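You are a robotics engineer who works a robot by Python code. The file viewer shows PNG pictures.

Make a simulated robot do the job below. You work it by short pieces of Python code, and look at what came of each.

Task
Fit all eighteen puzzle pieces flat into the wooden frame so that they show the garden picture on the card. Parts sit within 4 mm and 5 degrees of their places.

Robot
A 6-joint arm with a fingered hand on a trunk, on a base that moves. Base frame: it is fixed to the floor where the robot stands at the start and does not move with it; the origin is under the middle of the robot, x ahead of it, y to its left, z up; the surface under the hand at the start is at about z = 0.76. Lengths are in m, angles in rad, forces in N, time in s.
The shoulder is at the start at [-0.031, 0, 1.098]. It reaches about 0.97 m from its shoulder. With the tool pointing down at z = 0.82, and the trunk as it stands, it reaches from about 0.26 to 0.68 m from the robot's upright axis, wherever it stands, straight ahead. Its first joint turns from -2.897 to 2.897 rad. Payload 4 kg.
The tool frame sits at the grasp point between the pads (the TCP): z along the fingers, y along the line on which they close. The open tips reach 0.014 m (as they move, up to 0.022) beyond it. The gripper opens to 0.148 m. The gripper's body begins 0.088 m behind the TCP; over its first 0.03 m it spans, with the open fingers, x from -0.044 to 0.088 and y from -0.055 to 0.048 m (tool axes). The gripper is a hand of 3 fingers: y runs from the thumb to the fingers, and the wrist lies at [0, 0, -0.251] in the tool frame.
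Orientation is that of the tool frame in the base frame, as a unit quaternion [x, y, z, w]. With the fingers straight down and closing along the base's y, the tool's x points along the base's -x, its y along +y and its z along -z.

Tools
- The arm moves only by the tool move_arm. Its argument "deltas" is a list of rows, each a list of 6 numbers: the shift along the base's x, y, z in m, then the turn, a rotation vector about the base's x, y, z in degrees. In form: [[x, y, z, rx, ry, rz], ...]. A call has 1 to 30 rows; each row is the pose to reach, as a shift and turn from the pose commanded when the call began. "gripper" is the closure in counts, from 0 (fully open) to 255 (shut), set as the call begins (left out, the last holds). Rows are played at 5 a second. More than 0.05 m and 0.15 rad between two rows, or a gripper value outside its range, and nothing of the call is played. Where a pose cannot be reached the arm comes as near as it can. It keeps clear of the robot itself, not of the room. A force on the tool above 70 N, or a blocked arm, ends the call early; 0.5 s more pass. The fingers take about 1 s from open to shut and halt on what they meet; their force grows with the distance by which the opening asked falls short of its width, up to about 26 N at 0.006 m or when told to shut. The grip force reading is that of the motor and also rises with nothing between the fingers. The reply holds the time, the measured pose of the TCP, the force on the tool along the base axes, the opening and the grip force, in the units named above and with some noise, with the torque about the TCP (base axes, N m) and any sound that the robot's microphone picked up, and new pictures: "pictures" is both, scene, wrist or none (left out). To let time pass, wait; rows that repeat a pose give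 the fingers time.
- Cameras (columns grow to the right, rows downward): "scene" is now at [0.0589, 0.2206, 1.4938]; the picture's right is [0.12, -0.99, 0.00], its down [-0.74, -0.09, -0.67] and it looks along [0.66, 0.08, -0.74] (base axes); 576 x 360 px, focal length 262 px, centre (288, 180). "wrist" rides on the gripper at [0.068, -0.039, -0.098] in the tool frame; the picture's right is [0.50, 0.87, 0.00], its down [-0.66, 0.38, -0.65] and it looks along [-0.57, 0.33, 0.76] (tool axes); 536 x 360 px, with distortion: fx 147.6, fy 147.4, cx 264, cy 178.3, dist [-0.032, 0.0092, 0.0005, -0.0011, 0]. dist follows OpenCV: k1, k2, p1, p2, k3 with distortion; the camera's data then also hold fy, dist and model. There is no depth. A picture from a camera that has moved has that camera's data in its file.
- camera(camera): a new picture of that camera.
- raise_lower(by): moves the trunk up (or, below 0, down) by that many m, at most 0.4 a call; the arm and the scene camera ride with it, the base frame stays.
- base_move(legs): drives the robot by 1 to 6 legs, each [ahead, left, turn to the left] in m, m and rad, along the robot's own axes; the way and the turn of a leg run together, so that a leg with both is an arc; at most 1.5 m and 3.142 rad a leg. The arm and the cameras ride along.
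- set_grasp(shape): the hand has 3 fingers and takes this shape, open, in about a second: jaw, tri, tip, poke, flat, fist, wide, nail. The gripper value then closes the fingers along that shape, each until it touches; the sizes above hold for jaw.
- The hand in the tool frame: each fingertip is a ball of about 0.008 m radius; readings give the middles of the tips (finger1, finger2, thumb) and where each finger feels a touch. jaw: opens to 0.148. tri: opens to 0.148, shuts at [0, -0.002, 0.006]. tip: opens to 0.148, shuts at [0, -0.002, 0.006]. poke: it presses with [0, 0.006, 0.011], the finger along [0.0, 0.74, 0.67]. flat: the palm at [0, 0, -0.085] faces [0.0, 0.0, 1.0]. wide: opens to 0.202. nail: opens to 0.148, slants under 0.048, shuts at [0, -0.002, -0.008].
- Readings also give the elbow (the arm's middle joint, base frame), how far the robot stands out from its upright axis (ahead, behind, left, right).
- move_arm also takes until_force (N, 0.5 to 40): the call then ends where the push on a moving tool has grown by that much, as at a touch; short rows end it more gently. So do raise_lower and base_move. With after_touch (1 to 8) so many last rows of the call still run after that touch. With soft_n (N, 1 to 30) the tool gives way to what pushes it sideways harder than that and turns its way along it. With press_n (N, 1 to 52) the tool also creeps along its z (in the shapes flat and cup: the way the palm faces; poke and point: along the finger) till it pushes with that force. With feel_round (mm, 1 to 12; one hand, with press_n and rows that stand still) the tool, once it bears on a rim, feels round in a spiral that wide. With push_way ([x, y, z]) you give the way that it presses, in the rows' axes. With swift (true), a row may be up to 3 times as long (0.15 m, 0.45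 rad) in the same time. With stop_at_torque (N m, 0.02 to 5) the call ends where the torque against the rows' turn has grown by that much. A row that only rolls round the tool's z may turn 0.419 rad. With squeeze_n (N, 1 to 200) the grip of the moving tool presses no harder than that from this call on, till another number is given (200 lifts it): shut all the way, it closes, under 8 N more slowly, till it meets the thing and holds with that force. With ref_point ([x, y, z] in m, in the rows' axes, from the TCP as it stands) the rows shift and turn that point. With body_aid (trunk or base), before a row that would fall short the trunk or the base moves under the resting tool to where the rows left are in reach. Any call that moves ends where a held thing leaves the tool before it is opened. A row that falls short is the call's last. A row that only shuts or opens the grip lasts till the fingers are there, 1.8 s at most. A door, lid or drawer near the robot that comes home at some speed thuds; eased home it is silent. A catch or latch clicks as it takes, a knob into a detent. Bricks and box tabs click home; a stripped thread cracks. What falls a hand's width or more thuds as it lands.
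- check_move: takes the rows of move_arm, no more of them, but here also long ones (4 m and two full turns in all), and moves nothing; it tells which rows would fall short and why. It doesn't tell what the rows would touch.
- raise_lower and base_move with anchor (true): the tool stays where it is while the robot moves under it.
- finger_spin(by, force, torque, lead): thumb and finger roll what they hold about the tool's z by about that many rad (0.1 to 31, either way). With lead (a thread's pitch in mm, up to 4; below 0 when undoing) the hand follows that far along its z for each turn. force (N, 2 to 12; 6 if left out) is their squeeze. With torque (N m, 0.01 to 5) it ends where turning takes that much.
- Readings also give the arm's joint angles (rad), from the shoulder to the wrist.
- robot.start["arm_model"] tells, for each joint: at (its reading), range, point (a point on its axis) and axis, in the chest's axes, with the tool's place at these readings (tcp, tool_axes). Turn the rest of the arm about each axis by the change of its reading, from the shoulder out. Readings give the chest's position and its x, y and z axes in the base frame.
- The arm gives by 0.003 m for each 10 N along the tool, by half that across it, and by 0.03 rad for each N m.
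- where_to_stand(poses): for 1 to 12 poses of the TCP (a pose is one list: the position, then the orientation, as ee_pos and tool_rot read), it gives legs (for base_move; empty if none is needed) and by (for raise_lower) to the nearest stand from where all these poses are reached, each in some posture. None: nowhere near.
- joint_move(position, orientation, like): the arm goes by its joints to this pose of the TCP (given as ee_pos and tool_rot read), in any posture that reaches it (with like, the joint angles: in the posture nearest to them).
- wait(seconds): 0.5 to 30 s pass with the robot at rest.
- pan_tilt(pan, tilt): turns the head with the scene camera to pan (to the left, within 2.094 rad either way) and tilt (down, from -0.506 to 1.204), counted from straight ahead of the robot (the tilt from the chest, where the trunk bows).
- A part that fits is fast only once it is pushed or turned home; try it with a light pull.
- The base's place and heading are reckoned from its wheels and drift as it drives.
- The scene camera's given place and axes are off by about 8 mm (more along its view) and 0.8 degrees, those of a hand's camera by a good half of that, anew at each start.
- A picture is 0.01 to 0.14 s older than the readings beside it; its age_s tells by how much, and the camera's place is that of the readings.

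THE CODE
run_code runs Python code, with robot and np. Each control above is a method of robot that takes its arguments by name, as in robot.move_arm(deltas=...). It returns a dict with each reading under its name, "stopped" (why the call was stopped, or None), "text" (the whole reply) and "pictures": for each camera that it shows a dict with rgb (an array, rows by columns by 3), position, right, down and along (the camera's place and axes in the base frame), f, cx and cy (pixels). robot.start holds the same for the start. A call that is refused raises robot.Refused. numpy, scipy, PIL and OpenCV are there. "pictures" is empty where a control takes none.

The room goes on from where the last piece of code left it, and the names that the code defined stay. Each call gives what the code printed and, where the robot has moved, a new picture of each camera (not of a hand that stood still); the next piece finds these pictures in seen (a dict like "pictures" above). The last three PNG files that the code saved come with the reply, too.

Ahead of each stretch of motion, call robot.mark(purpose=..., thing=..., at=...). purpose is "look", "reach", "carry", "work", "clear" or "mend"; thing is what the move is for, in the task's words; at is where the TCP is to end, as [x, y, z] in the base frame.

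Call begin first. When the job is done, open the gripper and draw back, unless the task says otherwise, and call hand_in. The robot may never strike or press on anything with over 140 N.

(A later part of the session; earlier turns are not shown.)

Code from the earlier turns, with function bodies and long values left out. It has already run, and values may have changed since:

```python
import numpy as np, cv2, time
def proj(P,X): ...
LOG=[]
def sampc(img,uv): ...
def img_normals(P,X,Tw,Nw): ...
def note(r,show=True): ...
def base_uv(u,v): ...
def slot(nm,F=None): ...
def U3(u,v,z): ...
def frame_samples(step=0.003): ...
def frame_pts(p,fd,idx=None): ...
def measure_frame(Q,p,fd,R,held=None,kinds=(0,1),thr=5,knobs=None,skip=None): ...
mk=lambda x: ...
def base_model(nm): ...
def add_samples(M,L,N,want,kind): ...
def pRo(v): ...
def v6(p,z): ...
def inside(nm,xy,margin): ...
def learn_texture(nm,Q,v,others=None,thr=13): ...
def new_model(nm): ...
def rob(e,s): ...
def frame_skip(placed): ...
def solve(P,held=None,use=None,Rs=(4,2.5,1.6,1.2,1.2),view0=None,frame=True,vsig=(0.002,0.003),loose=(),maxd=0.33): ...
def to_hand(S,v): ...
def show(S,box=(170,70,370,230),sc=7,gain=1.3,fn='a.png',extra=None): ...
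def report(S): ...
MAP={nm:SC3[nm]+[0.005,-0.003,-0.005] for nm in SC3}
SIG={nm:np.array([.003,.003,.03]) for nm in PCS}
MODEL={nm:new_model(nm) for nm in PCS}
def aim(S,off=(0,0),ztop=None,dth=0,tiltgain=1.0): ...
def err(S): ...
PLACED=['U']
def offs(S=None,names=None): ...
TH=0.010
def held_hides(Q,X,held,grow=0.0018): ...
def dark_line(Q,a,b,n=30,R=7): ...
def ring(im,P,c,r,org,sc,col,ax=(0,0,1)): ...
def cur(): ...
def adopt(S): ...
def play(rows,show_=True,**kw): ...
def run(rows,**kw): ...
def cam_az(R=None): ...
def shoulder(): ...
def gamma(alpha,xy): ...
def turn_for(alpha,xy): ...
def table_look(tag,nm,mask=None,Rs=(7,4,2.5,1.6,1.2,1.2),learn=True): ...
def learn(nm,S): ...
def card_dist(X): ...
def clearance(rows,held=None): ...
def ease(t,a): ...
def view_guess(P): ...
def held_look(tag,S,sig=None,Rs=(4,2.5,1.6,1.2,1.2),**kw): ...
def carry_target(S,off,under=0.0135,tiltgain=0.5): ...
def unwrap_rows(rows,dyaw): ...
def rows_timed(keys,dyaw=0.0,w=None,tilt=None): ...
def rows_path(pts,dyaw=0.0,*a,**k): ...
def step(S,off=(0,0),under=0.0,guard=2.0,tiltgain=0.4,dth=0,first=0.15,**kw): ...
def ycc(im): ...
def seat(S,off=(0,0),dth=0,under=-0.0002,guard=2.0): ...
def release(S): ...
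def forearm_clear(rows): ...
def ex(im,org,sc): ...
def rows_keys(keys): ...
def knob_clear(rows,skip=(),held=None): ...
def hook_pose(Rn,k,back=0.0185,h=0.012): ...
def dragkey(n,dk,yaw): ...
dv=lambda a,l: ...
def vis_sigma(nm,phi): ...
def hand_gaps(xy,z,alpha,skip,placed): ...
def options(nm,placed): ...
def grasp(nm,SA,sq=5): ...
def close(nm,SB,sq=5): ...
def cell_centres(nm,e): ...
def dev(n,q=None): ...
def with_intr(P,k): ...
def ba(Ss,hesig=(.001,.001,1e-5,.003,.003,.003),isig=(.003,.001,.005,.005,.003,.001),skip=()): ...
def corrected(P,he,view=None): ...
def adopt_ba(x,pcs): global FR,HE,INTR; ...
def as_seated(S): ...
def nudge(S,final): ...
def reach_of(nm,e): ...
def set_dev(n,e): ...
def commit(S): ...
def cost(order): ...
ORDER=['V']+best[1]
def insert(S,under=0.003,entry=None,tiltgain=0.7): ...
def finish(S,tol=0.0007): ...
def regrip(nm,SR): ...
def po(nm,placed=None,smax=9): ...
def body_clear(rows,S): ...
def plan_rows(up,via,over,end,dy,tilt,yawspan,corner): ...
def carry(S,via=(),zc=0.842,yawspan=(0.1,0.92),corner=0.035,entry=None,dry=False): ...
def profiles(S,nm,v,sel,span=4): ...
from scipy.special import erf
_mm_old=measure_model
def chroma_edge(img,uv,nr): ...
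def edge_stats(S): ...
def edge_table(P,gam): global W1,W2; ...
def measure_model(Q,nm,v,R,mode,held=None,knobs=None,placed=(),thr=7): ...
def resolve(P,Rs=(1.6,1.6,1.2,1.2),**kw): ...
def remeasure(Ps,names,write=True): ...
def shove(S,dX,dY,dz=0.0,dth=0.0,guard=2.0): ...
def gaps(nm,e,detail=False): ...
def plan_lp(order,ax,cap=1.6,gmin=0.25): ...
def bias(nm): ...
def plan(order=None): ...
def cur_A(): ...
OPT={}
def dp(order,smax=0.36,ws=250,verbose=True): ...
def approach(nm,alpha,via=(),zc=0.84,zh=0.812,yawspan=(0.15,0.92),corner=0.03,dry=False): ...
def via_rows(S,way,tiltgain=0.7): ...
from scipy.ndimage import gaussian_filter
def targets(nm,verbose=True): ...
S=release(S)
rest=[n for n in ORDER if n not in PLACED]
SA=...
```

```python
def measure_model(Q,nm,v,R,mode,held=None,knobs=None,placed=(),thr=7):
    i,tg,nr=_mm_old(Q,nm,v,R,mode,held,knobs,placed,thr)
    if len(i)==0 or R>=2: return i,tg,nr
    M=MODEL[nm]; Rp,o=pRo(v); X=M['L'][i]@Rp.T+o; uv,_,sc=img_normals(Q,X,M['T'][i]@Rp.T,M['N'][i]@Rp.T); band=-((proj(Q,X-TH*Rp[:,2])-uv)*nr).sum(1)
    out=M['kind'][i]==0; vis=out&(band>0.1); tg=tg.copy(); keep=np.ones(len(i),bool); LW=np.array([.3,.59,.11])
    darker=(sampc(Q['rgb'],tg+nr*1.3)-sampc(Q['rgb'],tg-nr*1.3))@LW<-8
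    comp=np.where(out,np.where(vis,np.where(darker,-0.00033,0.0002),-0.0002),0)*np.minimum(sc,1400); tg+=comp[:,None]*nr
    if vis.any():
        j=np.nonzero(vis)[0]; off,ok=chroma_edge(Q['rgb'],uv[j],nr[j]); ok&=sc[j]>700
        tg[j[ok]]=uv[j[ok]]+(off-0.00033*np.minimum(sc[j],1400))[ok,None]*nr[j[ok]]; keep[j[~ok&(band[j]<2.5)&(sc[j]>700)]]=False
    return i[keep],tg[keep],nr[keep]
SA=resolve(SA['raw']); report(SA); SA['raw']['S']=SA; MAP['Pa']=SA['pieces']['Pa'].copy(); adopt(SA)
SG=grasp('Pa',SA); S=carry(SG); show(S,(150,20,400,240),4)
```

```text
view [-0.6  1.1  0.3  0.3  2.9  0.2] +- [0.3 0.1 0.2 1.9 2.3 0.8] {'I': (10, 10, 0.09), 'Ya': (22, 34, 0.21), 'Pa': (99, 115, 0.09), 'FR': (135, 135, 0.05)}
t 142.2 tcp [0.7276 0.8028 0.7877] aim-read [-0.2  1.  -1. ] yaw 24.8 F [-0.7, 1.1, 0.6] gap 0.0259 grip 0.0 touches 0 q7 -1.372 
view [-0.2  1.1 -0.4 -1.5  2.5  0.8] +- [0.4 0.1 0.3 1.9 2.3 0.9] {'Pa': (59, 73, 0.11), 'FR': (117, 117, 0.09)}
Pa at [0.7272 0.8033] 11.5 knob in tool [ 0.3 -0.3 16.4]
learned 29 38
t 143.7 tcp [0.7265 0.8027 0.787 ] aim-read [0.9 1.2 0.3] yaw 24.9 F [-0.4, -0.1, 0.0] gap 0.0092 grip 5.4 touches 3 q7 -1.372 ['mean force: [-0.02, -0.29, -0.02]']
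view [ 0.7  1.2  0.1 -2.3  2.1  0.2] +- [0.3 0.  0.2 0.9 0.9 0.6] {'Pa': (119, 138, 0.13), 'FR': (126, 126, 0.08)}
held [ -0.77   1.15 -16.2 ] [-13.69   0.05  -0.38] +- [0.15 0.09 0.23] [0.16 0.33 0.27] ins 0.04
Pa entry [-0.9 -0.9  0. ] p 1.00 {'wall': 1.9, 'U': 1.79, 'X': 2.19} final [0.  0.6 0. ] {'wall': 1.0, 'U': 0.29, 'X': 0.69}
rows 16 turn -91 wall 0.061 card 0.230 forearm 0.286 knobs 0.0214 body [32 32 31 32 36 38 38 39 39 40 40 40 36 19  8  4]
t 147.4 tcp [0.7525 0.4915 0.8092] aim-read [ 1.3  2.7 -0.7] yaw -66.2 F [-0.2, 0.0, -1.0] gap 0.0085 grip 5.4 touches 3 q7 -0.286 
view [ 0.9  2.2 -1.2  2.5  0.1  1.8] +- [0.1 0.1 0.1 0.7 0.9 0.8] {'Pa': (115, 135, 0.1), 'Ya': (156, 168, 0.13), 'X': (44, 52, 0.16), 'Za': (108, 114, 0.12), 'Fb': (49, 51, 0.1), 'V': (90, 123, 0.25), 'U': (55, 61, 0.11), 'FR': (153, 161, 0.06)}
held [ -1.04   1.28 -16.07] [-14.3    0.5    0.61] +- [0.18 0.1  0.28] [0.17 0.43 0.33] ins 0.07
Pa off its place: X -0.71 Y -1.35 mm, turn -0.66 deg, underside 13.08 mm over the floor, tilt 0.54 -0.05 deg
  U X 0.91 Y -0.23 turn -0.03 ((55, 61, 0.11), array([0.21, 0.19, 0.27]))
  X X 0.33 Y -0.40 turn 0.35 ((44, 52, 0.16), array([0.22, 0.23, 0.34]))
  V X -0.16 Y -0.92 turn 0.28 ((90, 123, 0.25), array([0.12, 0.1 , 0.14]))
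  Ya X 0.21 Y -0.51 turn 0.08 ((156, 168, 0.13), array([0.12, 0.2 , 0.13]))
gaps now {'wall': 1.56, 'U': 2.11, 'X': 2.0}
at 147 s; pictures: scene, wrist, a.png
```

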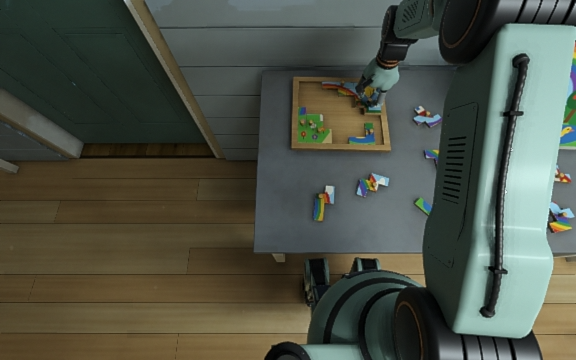

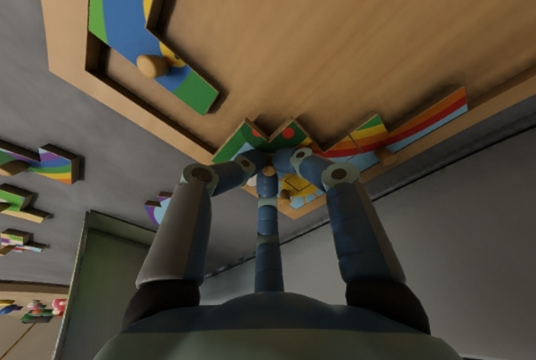

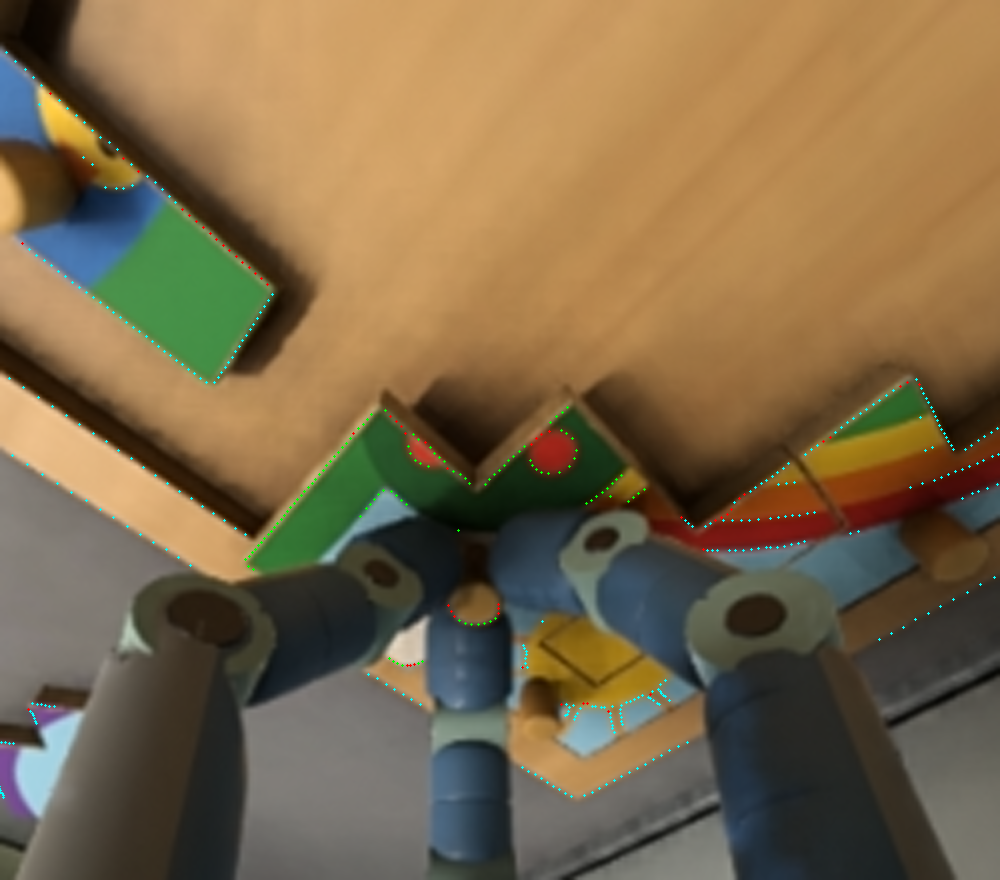

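```python
print(dev('X')*[1e3,1e3,57.3]); set_dev('X',[0.4,-0.45,0.35])
S=insert(S)
if S['under']<0.0055: S,ok=finish(S,tol=0.0009)
show(S,(170,20,370,240),4)
```

```text
[0.25799701 0.13190657 0.1486029 ]
Pa entry [-0.9 -1.3  0. ] p 1.00 {'wall': 1.9, 'U': 2.15, 'X': 1.77} final [0.  0.3 0.2] {'wall': 0.86, 'U': 0.42, 'X': 0.31}
cmd [  0.04   0.3  -10.07] [-0.38  0.03  0.66]
t 148.3 tcp [0.7528 0.4946 0.7984] aim-read [ 0.7 -0.6 -0.5] yaw -65.8 F [0.1, 0.6, 0.1] gap 0.0085 grip 4.9 touches 3 q7 -0.293 
view [ 0.4  0.2 -0.4  1.1  1.4  3.4] +- [0.1 0.1 0.1 0.7 0.9 0.8] {'Pa': (121, 138, 0.1), 'Ya': (145, 168, 0.12), 'X': (29, 35, 0.1), 'Za': (97, 108, 0.12), 'Fb': (53, 62, 0.11), 'V': (83, 121, 0.21), 'U': (76, 78, 0.07), 'FR': (146, 154, 0.04)}
held [ -1.25   1.19 -16.09] [-13.07   0.46   0.9 ] +- [0.17 0.1  0.27] [0.17 0.43 0.28] ins 0.09
Pa off its place: X -1.94 Y -1.50 mm, turn 1.10 deg, underside 3.14 mm over the floor, tilt 0.72 0.08 deg
gaps now {'wall': 2.19, 'U': 1.66, 'X': 1.87}
Pa entry [-1.  -1.4  0. ] p 1.00 {'wall': 2.0, 'U': 2.31, 'X': 1.85} final [0.  0.2 0.1] {'wall': 0.93, 'U': 0.64, 'X': 0.32}
cmd [ 1.99 -1.59 -3.24] [ 0.  0. -1.]
t 149.1 tcp [0.7549 0.4918 0.7962] aim-read [ 0.3  1.4 -1.4] yaw -66.5 F [-0.3, 0.8, 0.1] gap 0.0089 grip 4.6 touches 3 q7 -0.284 
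view [ 0.5  0.8 -1.3  1.4  0.4  1.2] +- [0.1 0.1 0.1 0.7 0.8 0.8] {'Pa': (117, 136, 0.11), 'Ya': (143, 168, 0.13), 'X': (35, 39, 0.11), 'Za': (97, 106, 0.14), 'Fb': (59, 60, 0.09), 'V': (83, 117, 0.24), 'U': (71, 77, 0.12), 'FR': (140, 148, 0.05)}
held [ -1.26   1.1  -16.01] [-13.15   0.21   0.8 ] +- [0.17 0.1  0.28] [0.17 0.48 0.3 ] ins 0.10
Pa off its place: X 0.58 Y 0.20 mm, turn 0.18 deg, underside 0.10 mm over the floor, tilt 0.59 0.26 deg
Pa off its place: X 0.75 Y 0.29 mm, turn -0.01 deg, underside 0.00 mm over the floor, tilt 0.01 0.00 deg
(107, 121, 0.09) {'wall': 0.25, 'U': 0.63, 'X': 0.16}
miss 0.79
at 149 s; pictures: scene, wrist, a.png
```

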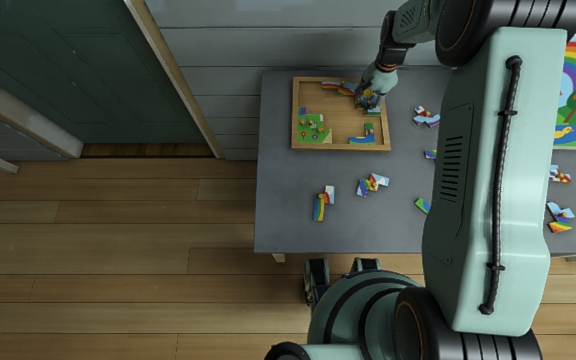

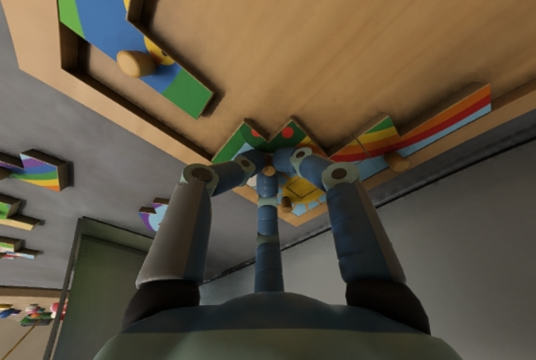

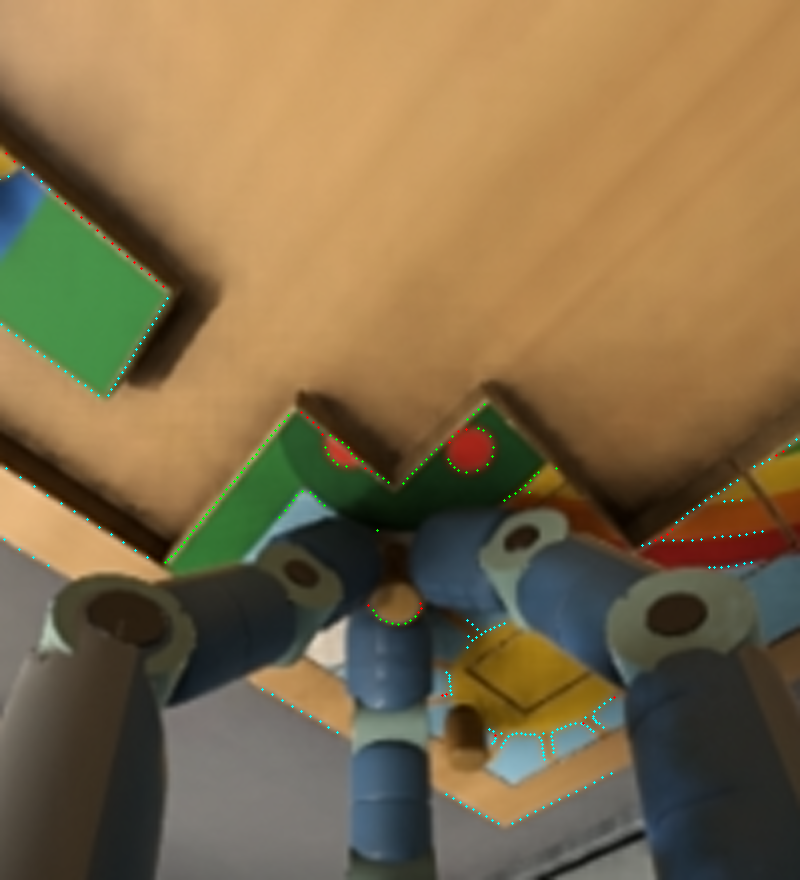

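```python
S=release(S); print(cur_A()); plan(); po('Na',smax=0.36)
```

```text
t 150.1 tcp [0.7547 0.4917 0.7964] aim-read [ 0.6  0.9 -1.4] yaw -66.5 F [0.3, 0.5, -0.5] gap 0.027 grip 0.1 touches 0 q7 -0.284 ['mean force: [0.09, -0.26, -0.14]']
view [ 0.5  0.9 -1.4  1.7  0.3  1.3] +- [0.1 0.1 0.1 0.7 0.8 0.8] {'Ya': (147, 168, 0.13), 'X': (22, 22, 0.08), 'Za': (99, 107, 0.14), 'Pa': (73, 83, 0.12), 'Fb': (12, 12, 0.06), 'V': (80, 117, 0.21), 'U': (73, 79, 0.09), 'FR': (136, 144, 0.07)}
  U X 1.06 Y 0.16 turn 0.34 ((73, 79, 0.09), array([0.17, 0.18, 0.24]))
  X X 0.59 Y -0.59 turn 0.33 ((22, 22, 0.08), array([0.24, 0.27, 0.36]))
  V X -0.15 Y -0.93 turn 0.31 ((80, 117, 0.21), array([0.12, 0.09, 0.13]))
  Ya X 0.18 Y -0.55 turn 0.03 ((147, 168, 0.13), array([0.12, 0.19, 0.12]))
  Pa X 0.53 Y 0.09 turn 0.06 ((73, 83, 0.12), array([0.13, 0.14, 0.18]))
143.60435182058083
cost -94.25
Na  final  1.01  0.20 room 1.60 1.60
Fa  final -0.00 -0.00 room 1.60 1.60
Yb  final -0.60 -0.84 room 1.60 1.05
W   final -0.60 -0.00 room 1.51 1.00
Nb  final  0.60 -0.75 room 0.89 1.60
Lb  final -0.00 -0.00 room 1.08 1.08
Za  final  0.60  0.20 room 1.60 1.60
Fb  final -1.35  0.45 room 1.60 1.52
Zb  final  0.60  0.45 room 1.60 1.48
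T   final -0.00 -0.00 room 1.27 1.60
{'al': -180.0, 'A1': 180.0, 'A2': 275.211, 'sig': 0.313, 'knob': 0.042, 'wall': 0.043}
{'al': -175.0, 'A1': 185.0, 'A2': 280.211, 'sig': 0.24, 'knob': 0.044, 'wall': 0.04}
{'al': -170.0, 'A1': 190.0, 'A2': 285.211, 'sig': 0.239, 'knob': 0.047, 'wall': 0.037}
{'al': -165.0, 'A1': 195.0, 'A2': 290.211, 'sig': 0.244, 'knob': 0.05, 'wall': 0.035}
{'al': -160.0, 'A1': 200.0, 'A2': 295.211, 'sig': 0.281, 'knob': 0.053, 'wall': 0.034}
{'al': -155.0, 'A1': 205.0, 'A2': 300.211, 'sig': 0.264, 'knob': 0.055, 'wall': 0.033}
{'al': -5.0, 'A1': -5.0, 'A2': 90.211, 'sig': 0.29, 'knob': 0.038, 'wall': 0.034}
{'al': 0.0, 'A1': 0.0, 'A2': 95.211, 'sig': 0.298, 'knob': 0.035, 'wall': 0.036}
{'al': 10.0, 'A1': 10.0, 'A2': 105.211, 'sig': 0.331, 'knob': 0.032, 'wall': 0.04}
{'al': 15.0, 'A1': 15.0, 'A2': 110.211, 'sig': 0.346, 'knob': 0.031, 'wall': 0.043}
{'al': 20.0, 'A1': 20.0, 'A2': 115.211, 'sig': 0.356, 'knob': 0.03, 'wall': 0.044}
{'al': 160.0, 'A1': 160.0, 'A2': 255.211, 'sig': 0.334, 'knob': 0.033, 'wall': 0.044}
{'al': 165.0, 'A1': 165.0, 'A2': 260.211, 'sig': 0.316, 'knob': 0.035, 'wall': 0.044}
{'al': 170.0, 'A1': 170.0, 'A2': 265.211, 'sig': 0.298, 'knob': 0.037, 'wall': 0.044}
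{'al': 175.0, 'A1': 175.0, 'A2': 270.211, 'sig': 0.31, 'knob': 0.039, 'wall': 0.044}
at 150 s; pictures: scene, wrist
```

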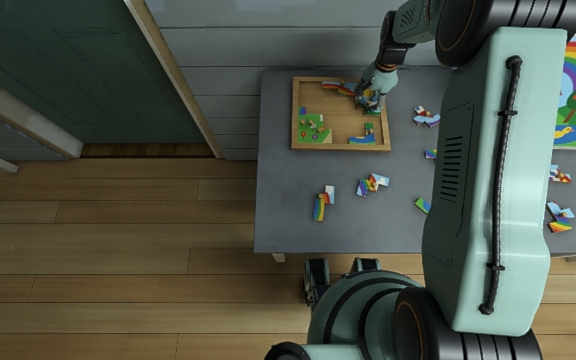

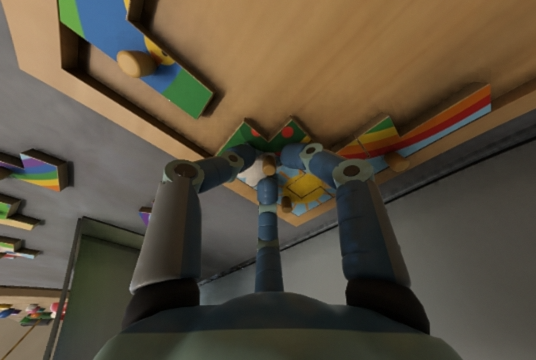

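```python
set_dev('X',[0.5,-0.55,0.33]); set_dev('Pa',[0.6,0.15,0.03])
SA=approach('Na',-175); SG=grasp('Na',SA); S=carry(SG); show(S,(150,20,400,240),4)
```

```text
rows 12 turn 41 wall 0.101 card 0.230 forearm 0.286 knobs 0.0039
t 152.9 tcp [0.421  0.593  0.8112] aim-read [-0.3 -0.6  0.8] yaw -25.3 F [0.6, 0.0, 0.0] gap 0.027 grip 0.0 touches 0 q7 -0.11 
view [ 0.4  1.1  0.1 -2.3 -1.4  1.4] +- [0.3 0.4 0.2 1.1 0.9 1. ] {'I': (72, 85, 0.16), 'W': (62, 62, 0.05), 'Na': (116, 142, 0.2), 'La': (31, 43, 0.24), 'Lb': (37, 51, 0.21), 'V': (92, 116, 0.16), 'FR': (173, 189, 0.1)}
Na at [0.4206 0.5917] -175.2 knob in tool [-0.1 -2.6 40.3]
t 153.8 tcp [0.4211 0.5901 0.7876] aim-read [-0.2  1.7 -0.9] yaw -25.4 F [0.9, 0.5, 0.2] gap 0.027 grip 0.2 touches 0 q7 0.192 
view [ 0.1  0.8 -0.9 -0.6  0.9  1.2] +- [0.3 0.3 0.2 0.9 0.8 1. ] {'I': (65, 77, 0.17), 'W': (82, 83, 0.07), 'Na': (100, 117, 0.24), 'La': (34, 43, 0.16), 'Lb': (16, 23, 0.16), 'V': (95, 114, 0.13), 'FR': (171, 183, 0.06)}
Na at [0.4204 0.5919] -175.3 knob in tool [ 1.2  0.6 15.8]
learned 88 17
t 155.1 tcp [0.4211 0.5901 0.7879] aim-read [ 0.1  0.7 -1.3] yaw -25.4 F [0.9, -0.6, -0.8] gap 0.0074 grip 3.2 touches 3 q7 0.192 ['mean force: [-0.05, 0.04, 0.22]']
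view [ 0.2  0.7 -0.9 -0.   0.4  0.7] +- [0.3 0.2 0.2 0.6 0.7 0.7] {'Na': (198, 215, 0.08), 'I': (63, 78, 0.19), 'W': (125, 128, 0.12), 'La': (32, 43, 0.23), 'Lb': (17, 23, 0.11), 'V': (66, 92, 0.18), 'FR': (170, 172, 0.07)}
held [ -1.43   1.52 -16.09] [-149.39   -0.03    0.39] +- [0.1  0.08 0.21] [0.09 0.3  0.21] ins -0.19
Na entry [-0.6 -1.5  0. ] p 1.00 {'wall': 2.5, 'Ya': 1.85} final [0.9 0.1 0. ] {'wall': 0.9, 'Ya': 0.32}
rows 16 turn 95 wall 0.040 card 0.341 forearm 0.434 knobs 0.0157 body [65 65 67 75 54 38 38 39 39 39 40 40 38 22  8  3]
t 158.8 tcp [0.7794 0.6589 0.8092] aim-read [-0.  -0.4 -0.9] yaw 69.8 F [-0.5, -0.7, 0.2] gap 0.009 grip 5.0 touches 3 q7 -2.396 
view [-0.1 -0.1 -0.1  1.  -2.8  0.8] +- [0.1 0.2 0.2 1.2 0.9 0.9] {'Na': (175, 210, 0.14), 'I': (50, 53, 0.22), 'Ya': (116, 129, 0.13), 'La': (69, 79, 0.12), 'Pb': (87, 95, 0.09), 'FR': (151, 151, 0.07)}
held [ -0.88   1.61 -16.32] [-149.24    0.66   -0.57] +- [0.11 0.1  0.23] [0.11 0.44 0.25] ins 0.08
Na off its place: X -1.37 Y -1.33 mm, turn 0.34 deg, underside 14.04 mm over the floor, tilt 0.94 0.23 deg
  Pb X -0.34 Y -0.51 turn -0.64 ((87, 95, 0.09), array([0.16, 0.18, 0.14]))
  I X -0.95 Y -0.15 turn -0.14 ((50, 53, 0.22), array([0.2 , 0.27, 0.33]))
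  Ya X 0.33 Y -0.63 turn 0.10 ((116, 129, 0.13), array([0.1 , 0.21, 0.13]))
  La X -0.20 Y -0.62 turn -0.34 ((69, 79, 0.12), array([0.15, 0.18, 0.16]))
gaps now {'wall': 2.25, 'Ya': 1.29}
at 159 s; pictures: scene, wrist, a.png
```

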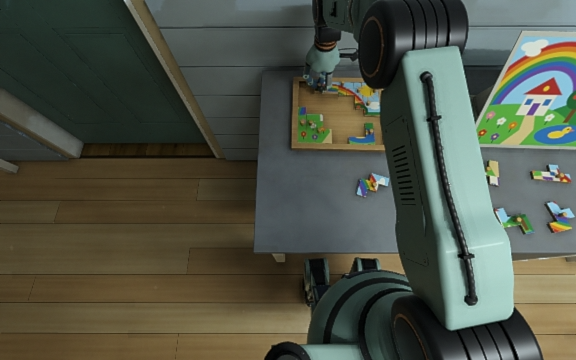

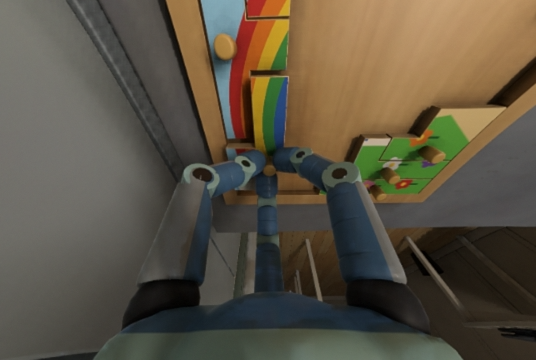

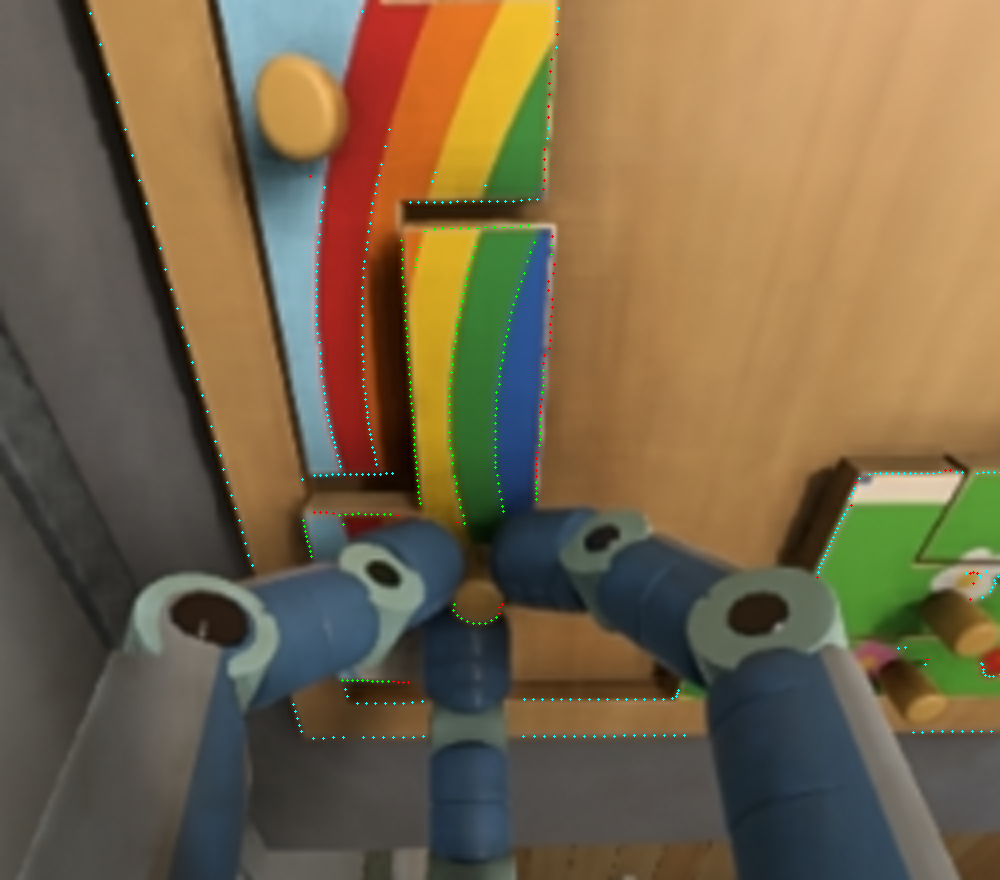

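```python
S=insert(S)
if S['under']<0.0055: S,ok=finish(S,tol=0.0009)
show(S,(170,20,370,240),4)
```

```text
Na entry [-0.6 -1.6  0. ] p 1.00 {'wall': 2.6, 'Ya': 1.89} final [0.9 0.  0. ] {'wall': 1.0, 'Ya': 0.32}
cmd [ -0.17  -0.63 -11.04] [-0.66 -0.16 -0.34]
t 159.8 tcp [0.7787 0.6571 0.798 ] aim-read [0.3 1.1 0.1] yaw 69.7 F [0.8, 0.2, 0.0] gap 0.0091 grip 5.2 touches 3 q7 -2.389 
view [ 0.4  0.5  0.2  0.9 -4.2  0.5] +- [0.1 0.2 0.2 1.2 0.9 0.9] {'Na': (194, 211, 0.11), 'I': (49, 55, 0.15), 'Ya': (93, 98, 0.14), 'La': (65, 71, 0.14), 'Pb': (85, 95, 0.1), 'FR': (148, 149, 0.06)}
held [ -0.81   1.76 -16.56] [-148.51    0.5    -0.49] +- [0.11 0.09 0.22] [0.11 0.39 0.22] ins 0.15
Na off its place: X -0.17 Y -1.72 mm, turn 0.97 deg, underside 2.78 mm over the floor, tilt 0.24 0.01 deg
gaps now {'wall': 2.51, 'Ya': 0.94}
Na entry [-0.8 -1.6  0. ] p 1.00 {'wall': 2.6, 'Ya': 1.81} final [ 0.7 -0.1  0. ] {'wall': 1.1, 'Ya': 0.31}
cmd [ 1.76 -0.6  -2.88] [ 0.    0.   -0.97]
t 160.6 tcp [0.7814 0.6571 0.7952] aim-read [-0.5 -0.1  0.1] yaw 68.7 F [-1.1, -0.9, -0.7] gap 0.0091 grip 5.9 touches 3 q7 -2.374 
view [-1.2 -0.4 -0.4  0.4 -2.   1.5] +- [0.1 0.2 0.2 1.3 0.9 0.9] {'Na': (186, 202, 0.12), 'I': (45, 46, 0.14), 'Ya': (90, 97, 0.12), 'La': (62, 73, 0.11), 'Pb': (87, 93, 0.12), 'FR': (144, 145, 0.06)}
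held [ -0.71   1.67 -16.38] [-148.32   -0.45   -0.76] +- [0.17 0.14 0.29] [0.12 0.45 0.23] ins 0.28
Na off its place: X 0.77 Y -0.70 mm, turn 0.19 deg, underside -0.40 mm over the floor, tilt 0.19 -0.97 deg
Na off its place: X 0.83 Y -0.76 mm, turn 0.25 deg, underside -0.01 mm over the floor, tilt 0.01 -0.01 deg
(121, 139, 0.12) {'wall': 1.7, 'Ya': 0.33}
miss 0.84
at 161 s; pictures: scene, wrist, a.png
```

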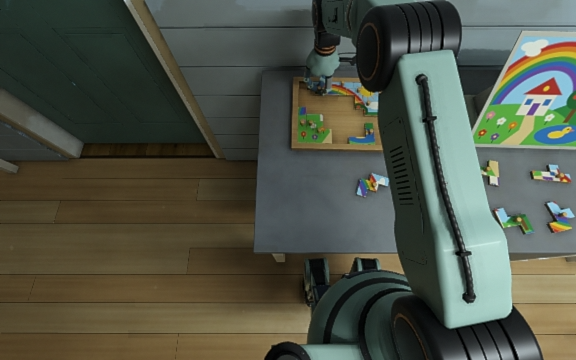

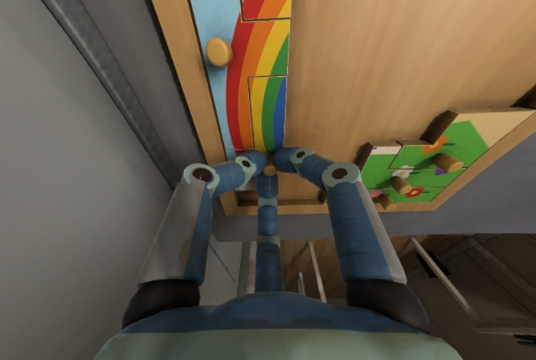

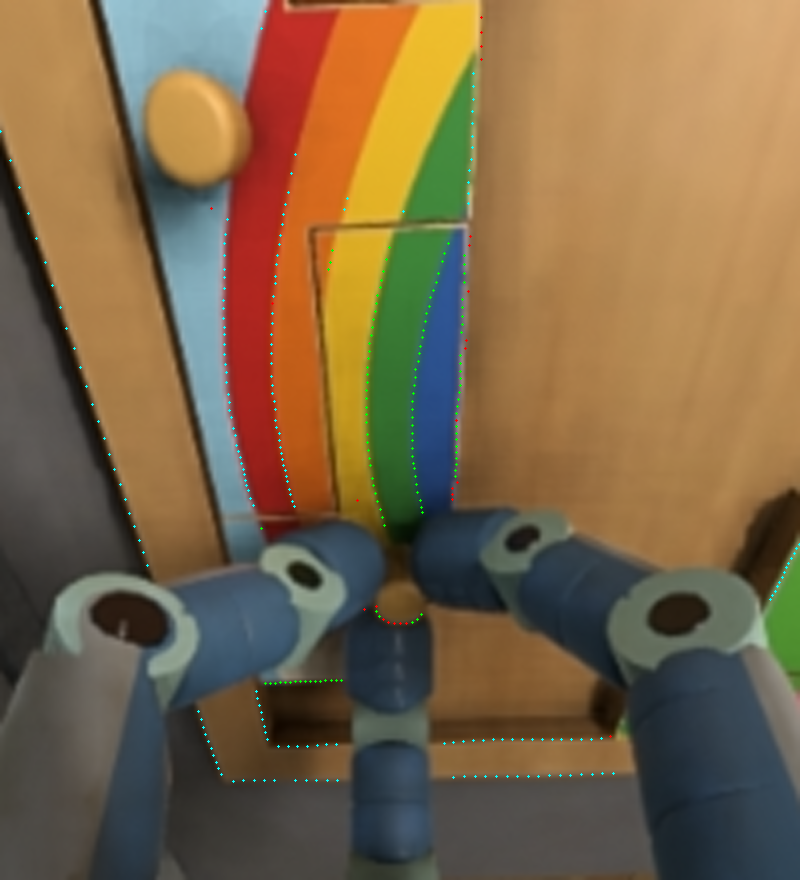

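```python
import itertools,random
def score(o):
    a_,b_=plan_lp(o,0),plan_lp(o,1); rm=np.r_[a_[2],b_[2]]
    return float((2*(1-0.5*(1+erf(rm/0.65/np.sqrt(2))))).sum())+0.002*(np.abs(a_[1]).sum()+np.abs(b_[1]).sum())
def best_order(rest,iters=250,seed=0):
    rnd=random.Random(seed); o=list(rest); sc=score(o); best=[(sc,list(o))]
    for it in range(iters):
        o2=list(o); x_=o2.pop(rnd.randrange(len(o))); o2.insert(rnd.randrange(len(o)),x_); s2=score(o2)
        if s2<sc+0.03*rnd.random()*(1-it/iters): o,sc=o2,s2; best.append((sc,list(o)))
    return sorted(best)[0]
print({n:(dev(n)*[1e3,1e3,57.3]).round(2).tolist() for n in PLACED})
PLACED.append('Na'); rest=[n for n in ORDER if n not in PLACED]
for d_ in ([0.83,-0.76,0.25],[0.8,0.0,0]):
    set_dev('Na',d_); print(d_,'present order',round(score(rest),3))
    for seed in (0,1): sc,o=best_order(rest,400,seed); print(round(sc,3),o)
    plan(o)
PLACED.remove('Na')
```

```text
{'U': [1.03, 0.04, 0.16], 'X': [0.5, -0.55, 0.33], 'Pb': [0.06, -0.23, -0.48], 'V': [-0.15, -0.93, 0.29], 'I': [-0.8, 0.08, -0.1], 'Ya': [0.01, -0.41, 0.41], 'La': [-0.17, -0.09, -0.13], 'Pa': [0.6, 0.15, 0.03]}
[0.83, -0.76, 0.25] present order 1.197
1.035 ['Lb', 'Nb', 'W', 'Fa', 'Za', 'Yb', 'T', 'Fb', 'Zb']
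1.035 ['Lb', 'W', 'Nb', 'Fa', 'Yb', 'T', 'Za', 'Fb', 'Zb']
cost -82.90
Lb  final -0.00 -0.00 room 1.08 1.07
W   final  0.30 -0.01 room 1.41 1.60
Nb  final  0.60 -0.75 room 0.89 1.60
Fa  final -0.00  0.74 room 1.15 0.95
Yb  final -0.00 -0.84 room 1.60 1.42
T   final -0.45 -0.84 room 1.27 1.60
Za  final  1.25 -0.00 room 1.60 1.60
Fb  final -0.45 -0.01 room 1.48 1.04
Zb  final -0.00 -0.00 room 1.15 1.37
[0.8, 0.0, 0] present order 0.871
0.83 ['Lb', 'Nb', 'W', 'Fa', 'Yb', 'Za', 'T', 'Fb', 'Zb']
0.83 ['Lb', 'Nb', 'W', 'Fa', 'Yb', 'Za', 'T', 'Fb', 'Zb']
cost -84.63
Lb  final -0.00 -0.00 room 1.08 1.07
Nb  final  0.60 -0.75 room 0.89 1.60
W   final  0.30  0.75 room 1.40 1.60
Fa  final -0.00  1.11 room 1.15 1.33
Yb  final -0.00 -0.84 room 1.60 1.60
Za  final  1.25  0.20 room 1.60 1.60
T   final -0.45 -0.84 room 1.27 1.60
Fb  final -0.45  0.20 room 1.48 1.42
Zb  final -0.00 -0.00 room 1.15 1.48
at 161 s; pictures: none, as the robot has not moved
```

```python
S=shove(S,0.0,1.2,0.3,-0.2); offs(S,[n for n in PLACED if n in S['stat']]); show(S,(170,20,370,240),4)
```

```text
t 161.2 tcp [0.7821 0.6568 0.7956] aim-read [-0.7  0.  -0.5] yaw 68.2 F [0.1, 0.0, 0.4] gap 0.0091 grip 5.2 touches 3 q7 -2.365 
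Na off its place: X 0.63 Y 0.74 mm, turn -0.15 deg, underside 0.00 mm over the floor, tilt 0.01 -0.00 deg
(132, 142, 0.1) {'wall': 0.16, 'Ya': -0.58}
  Pb X -0.41 Y -0.50 turn -0.64 ((82, 90, 0.13), array([0.18, 0.19, 0.14]))
  I X -1.07 Y -0.30 turn -0.21 ((46, 48, 0.16), array([0.2 , 0.28, 0.33]))
  Ya X -0.26 Y 0.36 turn 0.35 ((91, 96, 0.12), array([0.11, 0.27, 0.14]))
  La X -0.43 Y -0.74 turn -0.30 ((68, 76, 0.11), array([0.16, 0.19, 0.15]))
at 161 s; pictures: scene, wrist, a.png
```

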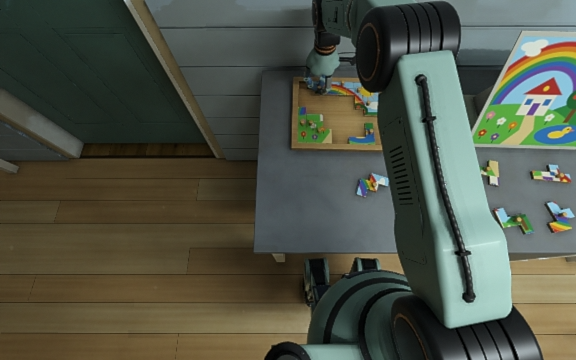

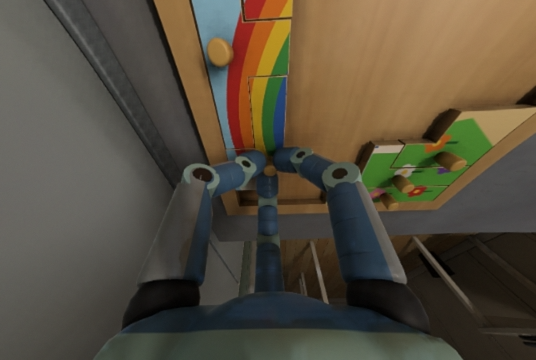

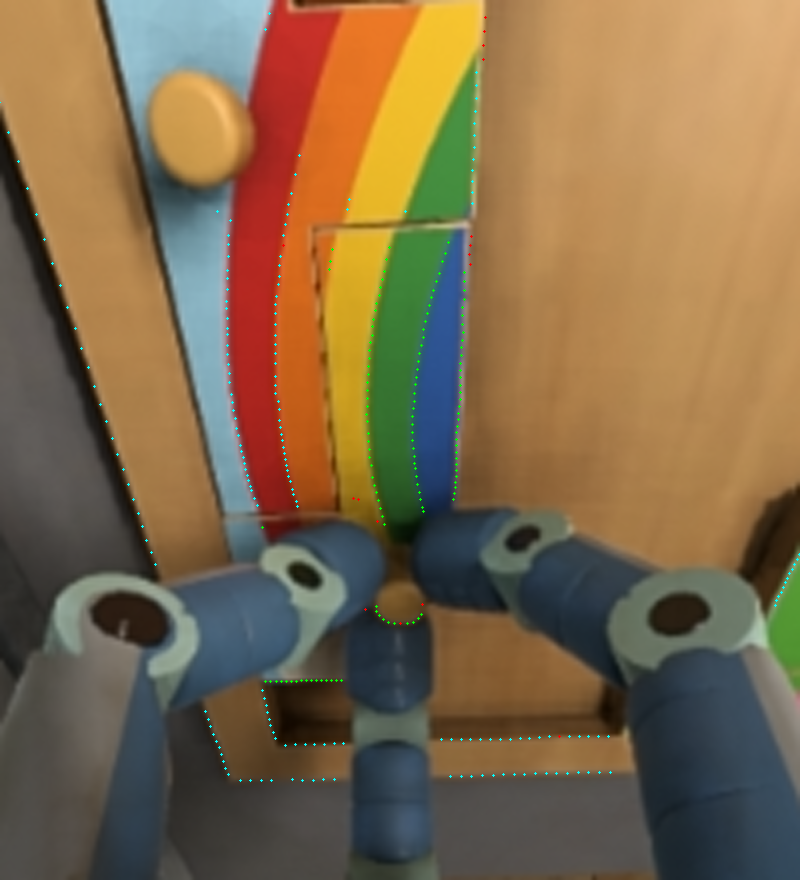

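```python
set_dev('Ya',[0.1,0.36,0.3]); SIG['Ya']=np.array([.0007,.0007,.01])
S=release(S); print({n:(dev(n)*[1e3,1e3,57.3]).round(2).tolist() for n in PLACED})
rest=[n for n in ORDER if n not in PLACED]; OPT.clear(); cands={}
for seed in range(6): sc,o=best_order(rest,250,seed); cands[tuple(o)]=sc
cands[tuple(rest)]=score(rest)
for o,sc in sorted(cands.items(),key=lambda z:z[1]): print(round(sc,3),round(dp(list(o),verbose=False)),o)
```

```text
t 162.2 tcp [0.7819 0.6569 0.7955] aim-read [-0.2  0.3 -0.4] yaw 68.2 F [-0.4, 0.2, 0.0] gap 0.0272 grip 0.0 touches 0 q7 -2.365 ['mean force: [0.11, -0.18, -0.05]']
view [-0.2  0.3 -0.5 -0.9 -2.4  1.1] +- [0.1 0.2 0.1 1.3 0.8 0.9] {'I': (59, 59, 0.14), 'Na': (111, 143, 0.1), 'Ya': (82, 88, 0.12), 'La': (56, 65, 0.14), 'Pb': (84, 90, 0.13), 'FR': (144, 145, 0.06)}
  Pb X -0.42 Y -0.50 turn -0.63 ((84, 90, 0.13), array([0.19, 0.19, 0.14]))
  I X -1.04 Y -0.21 turn -0.23 ((59, 59, 0.14), array([0.17, 0.28, 0.33]))
  Ya X -0.22 Y 0.50 turn 0.46 ((82, 88, 0.12), array([0.12, 0.31, 0.16]))
  La X -0.40 Y -0.56 turn -0.30 ((56, 65, 0.14), array([0.18, 0.19, 0.15]))
  Na X 0.93 Y 0.84 turn -0.22 ((111, 143, 0.1), array([0.13, 0.18, 0.12]))
{'U': [1.03, 0.04, 0.16], 'X': [0.5, -0.55, 0.33], 'Pb': [0.06, -0.23, -0.48], 'V': [-0.15, -0.93, 0.29], 'I': [-0.8, 0.08, -0.1], 'Ya': [-0.1, 0.45, 0.4], 'La': [-0.17, -0.09, -0.13], 'Pa': [0.6, 0.15, 0.03], 'Na': [0.83, 0.81, -0.19]}
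0.818 1729 ('Lb', 'W', 'Fa', 'Za', 'Yb', 'Fb', 'Zb', 'T', 'Nb')
0.818 1783 ('W', 'Fa', 'Za', 'Yb', 'Lb', 'Fb', 'Zb', 'T', 'Nb')
0.818 1802 ('Lb', 'Nb', 'Za', 'W', 'Fa', 'Yb', 'T', 'Fb', 'Zb')
0.818 1703 ('Lb', 'W', 'Nb', 'Fa', 'Za', 'Yb', 'T', 'Fb', 'Zb')
0.818 1701 ('Nb', 'W', 'Lb', 'Fa', 'Yb', 'Za', 'T', 'Fb', 'Zb')
0.818 1701 ('Nb', 'W', 'Fa', 'Yb', 'Za', 'Lb', 'T', 'Fb', 'Zb')
0.859 1652 ('Fa', 'Yb', 'W', 'Nb', 'Lb', 'Za', 'Fb', 'Zb', 'T')
at 162 s; pictures: scene, wrist
```

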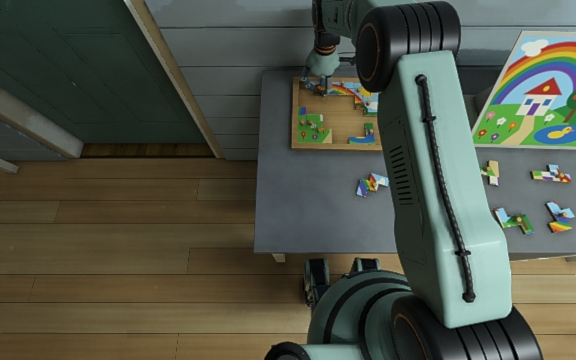

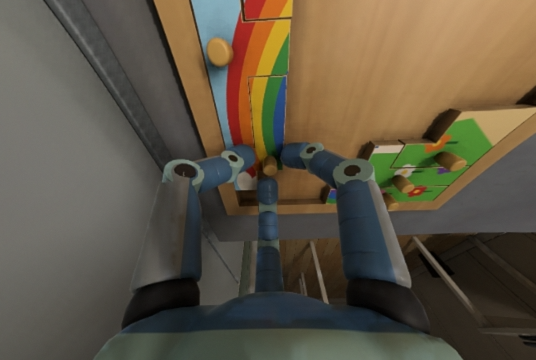

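```python
import time
_vs=vis_sigma; VSC={}
def vis_sigma(nm,a_):
    key=(nm,round(a_/2.5))
    if key not in VSC: VSC[key]=_vs(nm,a_)
    return VSC[key]
SC={}
def total(o):
    o=tuple(o)
    if o not in SC: SC[o]=score(list(o))*2500+dp(list(o),verbose=False)
    return SC[o]
t0=time.time(); rnd=random.Random(1); o=['Nb','W','Fa','Yb','Za','Lb','T','Fb','Zb']; sc=total(o); n_it=0
while time.time()-t0<100:
    o2=list(o); x_=o2.pop(rnd.randrange(len(o))); o2.insert(rnd.randrange(len(o)),x_); n_it+=1
    if score(o2)>0.87: continue
    s2=total(o2)
    if s2<sc+25*rnd.random(): o,sc=o2,s2
print(n_it,len(SC))
for o,sc in sorted(SC.items(),key=lambda z:z[1])[:5]: print(round(sc),round(score(list(o)),3),o)
o=list(min(SC,key=SC.get)); dp(o); plan(o)
```

```text
7295 336
3647 0.819 ('Za', 'Nb', 'W', 'Fa', 'Yb', 'Fb', 'T', 'Zb', 'Lb')
3648 0.819 ('Za', 'Nb', 'W', 'Fa', 'Yb', 'Fb', 'T', 'Lb', 'Zb')
3650 0.819 ('Nb', 'W', 'Za', 'Fa', 'Yb', 'Fb', 'T', 'Zb', 'Lb')
3651 0.819 ('Za', 'W', 'Fa', 'Yb', 'Nb', 'Fb', 'T', 'Zb', 'Lb')
3651 0.819 ('Nb', 'W', 'Za', 'Fa', 'Yb', 'Fb', 'T', 'Lb', 'Zb')
Za  al -160  turn in   -78 carry    -1  A2  199 sig 0.27 knob 0.009 wall 0.087
Nb  al -175  turn in   -14 carry   -91  A2   94 sig 0.32 knob 0.027 wall 0.194
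W   al   60  turn in   -34 carry   107  A2  167 sig 0.31 knob 0.006 wall 0.036
Fa  al  155  turn in   -12 carry  -105  A2   50 sig 0.31 knob 0.008 wall 0.064
Yb  al   50  turn in    -0 carry    95  A2  145 sig 0.25 knob 0.009 wall 0.123
Fb  al  135  turn in   -10 carry   149  A2  284 sig 0.33 knob 0.009 wall 0.092
T   al -115  turn in   -39 carry  -169  A2   76 sig 0.26 knob 0.007 wall 0.164
Zb  al   20  turn in   -56 carry   -11  A2    9 sig 0.31 knob 0.010 wall 0.103
Lb  al    5  turn in    -4 carry   135  A2  140 sig 0.29 knob 0.015 wall 0.180
cost -84.70
Za  final  1.25  0.20 room 1.60 1.60
Nb  final  0.60 -0.75 room 0.89 1.60
W   final  0.30  0.75 room 1.42 1.60
Fa  final -0.00  1.11 room 1.15 1.33
Yb  final -0.00 -0.84 room 1.60 1.60
Fb  final -0.45  0.45 room 1.48 1.52
T   final -0.45 -0.75 room 1.27 1.60
Zb  final -0.15 -0.00 room 1.15 1.48
Lb  final -0.00 -0.00 room 1.08 1.07
at 162 s; pictures: none, as the robot has not moved
```

```python
ORDER[:]=['Za','Nb','W','Fa','Yb','Fb','T','Lb','Zb']; dp(ORDER)
SA=approach('Za',-160); SG=grasp('Za',SA); show(SG,(150,20,400,240),4)
```

```text
Za  al -160  turn in   -78 carry    -1  A2  199 sig 0.27 knob 0.009 wall 0.087
Nb  al -175  turn in   -14 carry   -91  A2   94 sig 0.32 knob 0.027 wall 0.194
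W   al   60  turn in   -34 carry   107  A2  167 sig 0.31 knob 0.006 wall 0.036
Fa  al  155  turn in   -12 carry  -105  A2   50 sig 0.31 knob 0.008 wall 0.064
Yb  al   50  turn in    -0 carry    95  A2  145 sig 0.25 knob 0.009 wall 0.123
Fb  al  135  turn in   -10 carry   149  A2  284 sig 0.33 knob 0.009 wall 0.092
T   al -115  turn in   -39 carry  -169  A2   76 sig 0.26 knob 0.007 wall 0.164
Lb  al   10  turn in   -66 carry   135  A2  145 sig 0.30 knob 0.017 wall 0.180
Zb  al  150  turn in     5 carry   -11  A2  139 sig 0.29 knob 0.015 wall 0.152
rows 15 turn -78 wall 0.038 card 0.091 forearm 0.214 knobs 0.0038
t 165.5 tcp [0.6033 0.262  0.8129] aim-read [-0.3  1.4 -0.9] yaw -10.0 F [0.1, -1.1, -0.4] gap 0.0274 grip 0.0 touches 0 q7 -1.876 
view [-0.2  0.5  0.2 -0.2 -2.2  0.3] +- [0.3 0.3 0.1 0.3 0.8 1.1] {'W': (118, 122, 0.1), 'Za': (110, 154, 0.19), 'Fb': (72, 78, 0.18), 'T': (189, 208, 0.1), 'V': (98, 110, 0.12), 'FR': (229, 229, 0.07)}
Za at [0.603  0.2618] -77.9 knob in tool [-0.1 -0.6 42.1]
t 166.5 tcp [0.6018 0.2615 0.7861] aim-read [1.5 0.5 0.6] yaw -9.9 F [0.5, 0.0, 0.1] gap 0.0274 grip 0.0 touches 0 q7 -1.894 
view [ 0.5  0.9 -0.4 -0.4  0.1  1.9] +- [0.3 0.3 0.1 0.2 1.  1.1] {'W': (63, 73, 0.08), 'Za': (111, 143, 0.18), 'Fb': (61, 86, 0.16), 'T': (169, 189, 0.1), 'V': (104, 122, 0.13), 'FR': (160, 163, 0.07)}
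Za at [0.6033 0.2616] -78.1 knob in tool [-1.1 -0.5 14.8]
learned 53 35
t 168.0 tcp [0.6019 0.2616 0.7864] aim-read [ 0.4  0.7 -0.7] yaw -9.9 F [1.0, -0.3, 0.0] gap 0.0086 grip 4.9 touches 3 q7 -1.894 ['mean force: [-0.08, -0.18, 0.2]']
view [ 0.6  0.8 -0.4 -0.3  0.6  2. ] +- [0.2 0.2 0.1 0.2 0.7 0.7] {'Za': (166, 199, 0.15), 'W': (62, 73, 0.08), 'Fb': (65, 90, 0.14), 'T': (176, 190, 0.1), 'V': (111, 131, 0.16), 'FR': (167, 168, 0.07)}
held [  0.14   1.5  -14.74] [-68.28   0.54  -0.07] +- [0.12 0.09 0.23] [0.1  0.21 0.26] ins 0.17
at 168 s; pictures: scene, wrist, a.png
```

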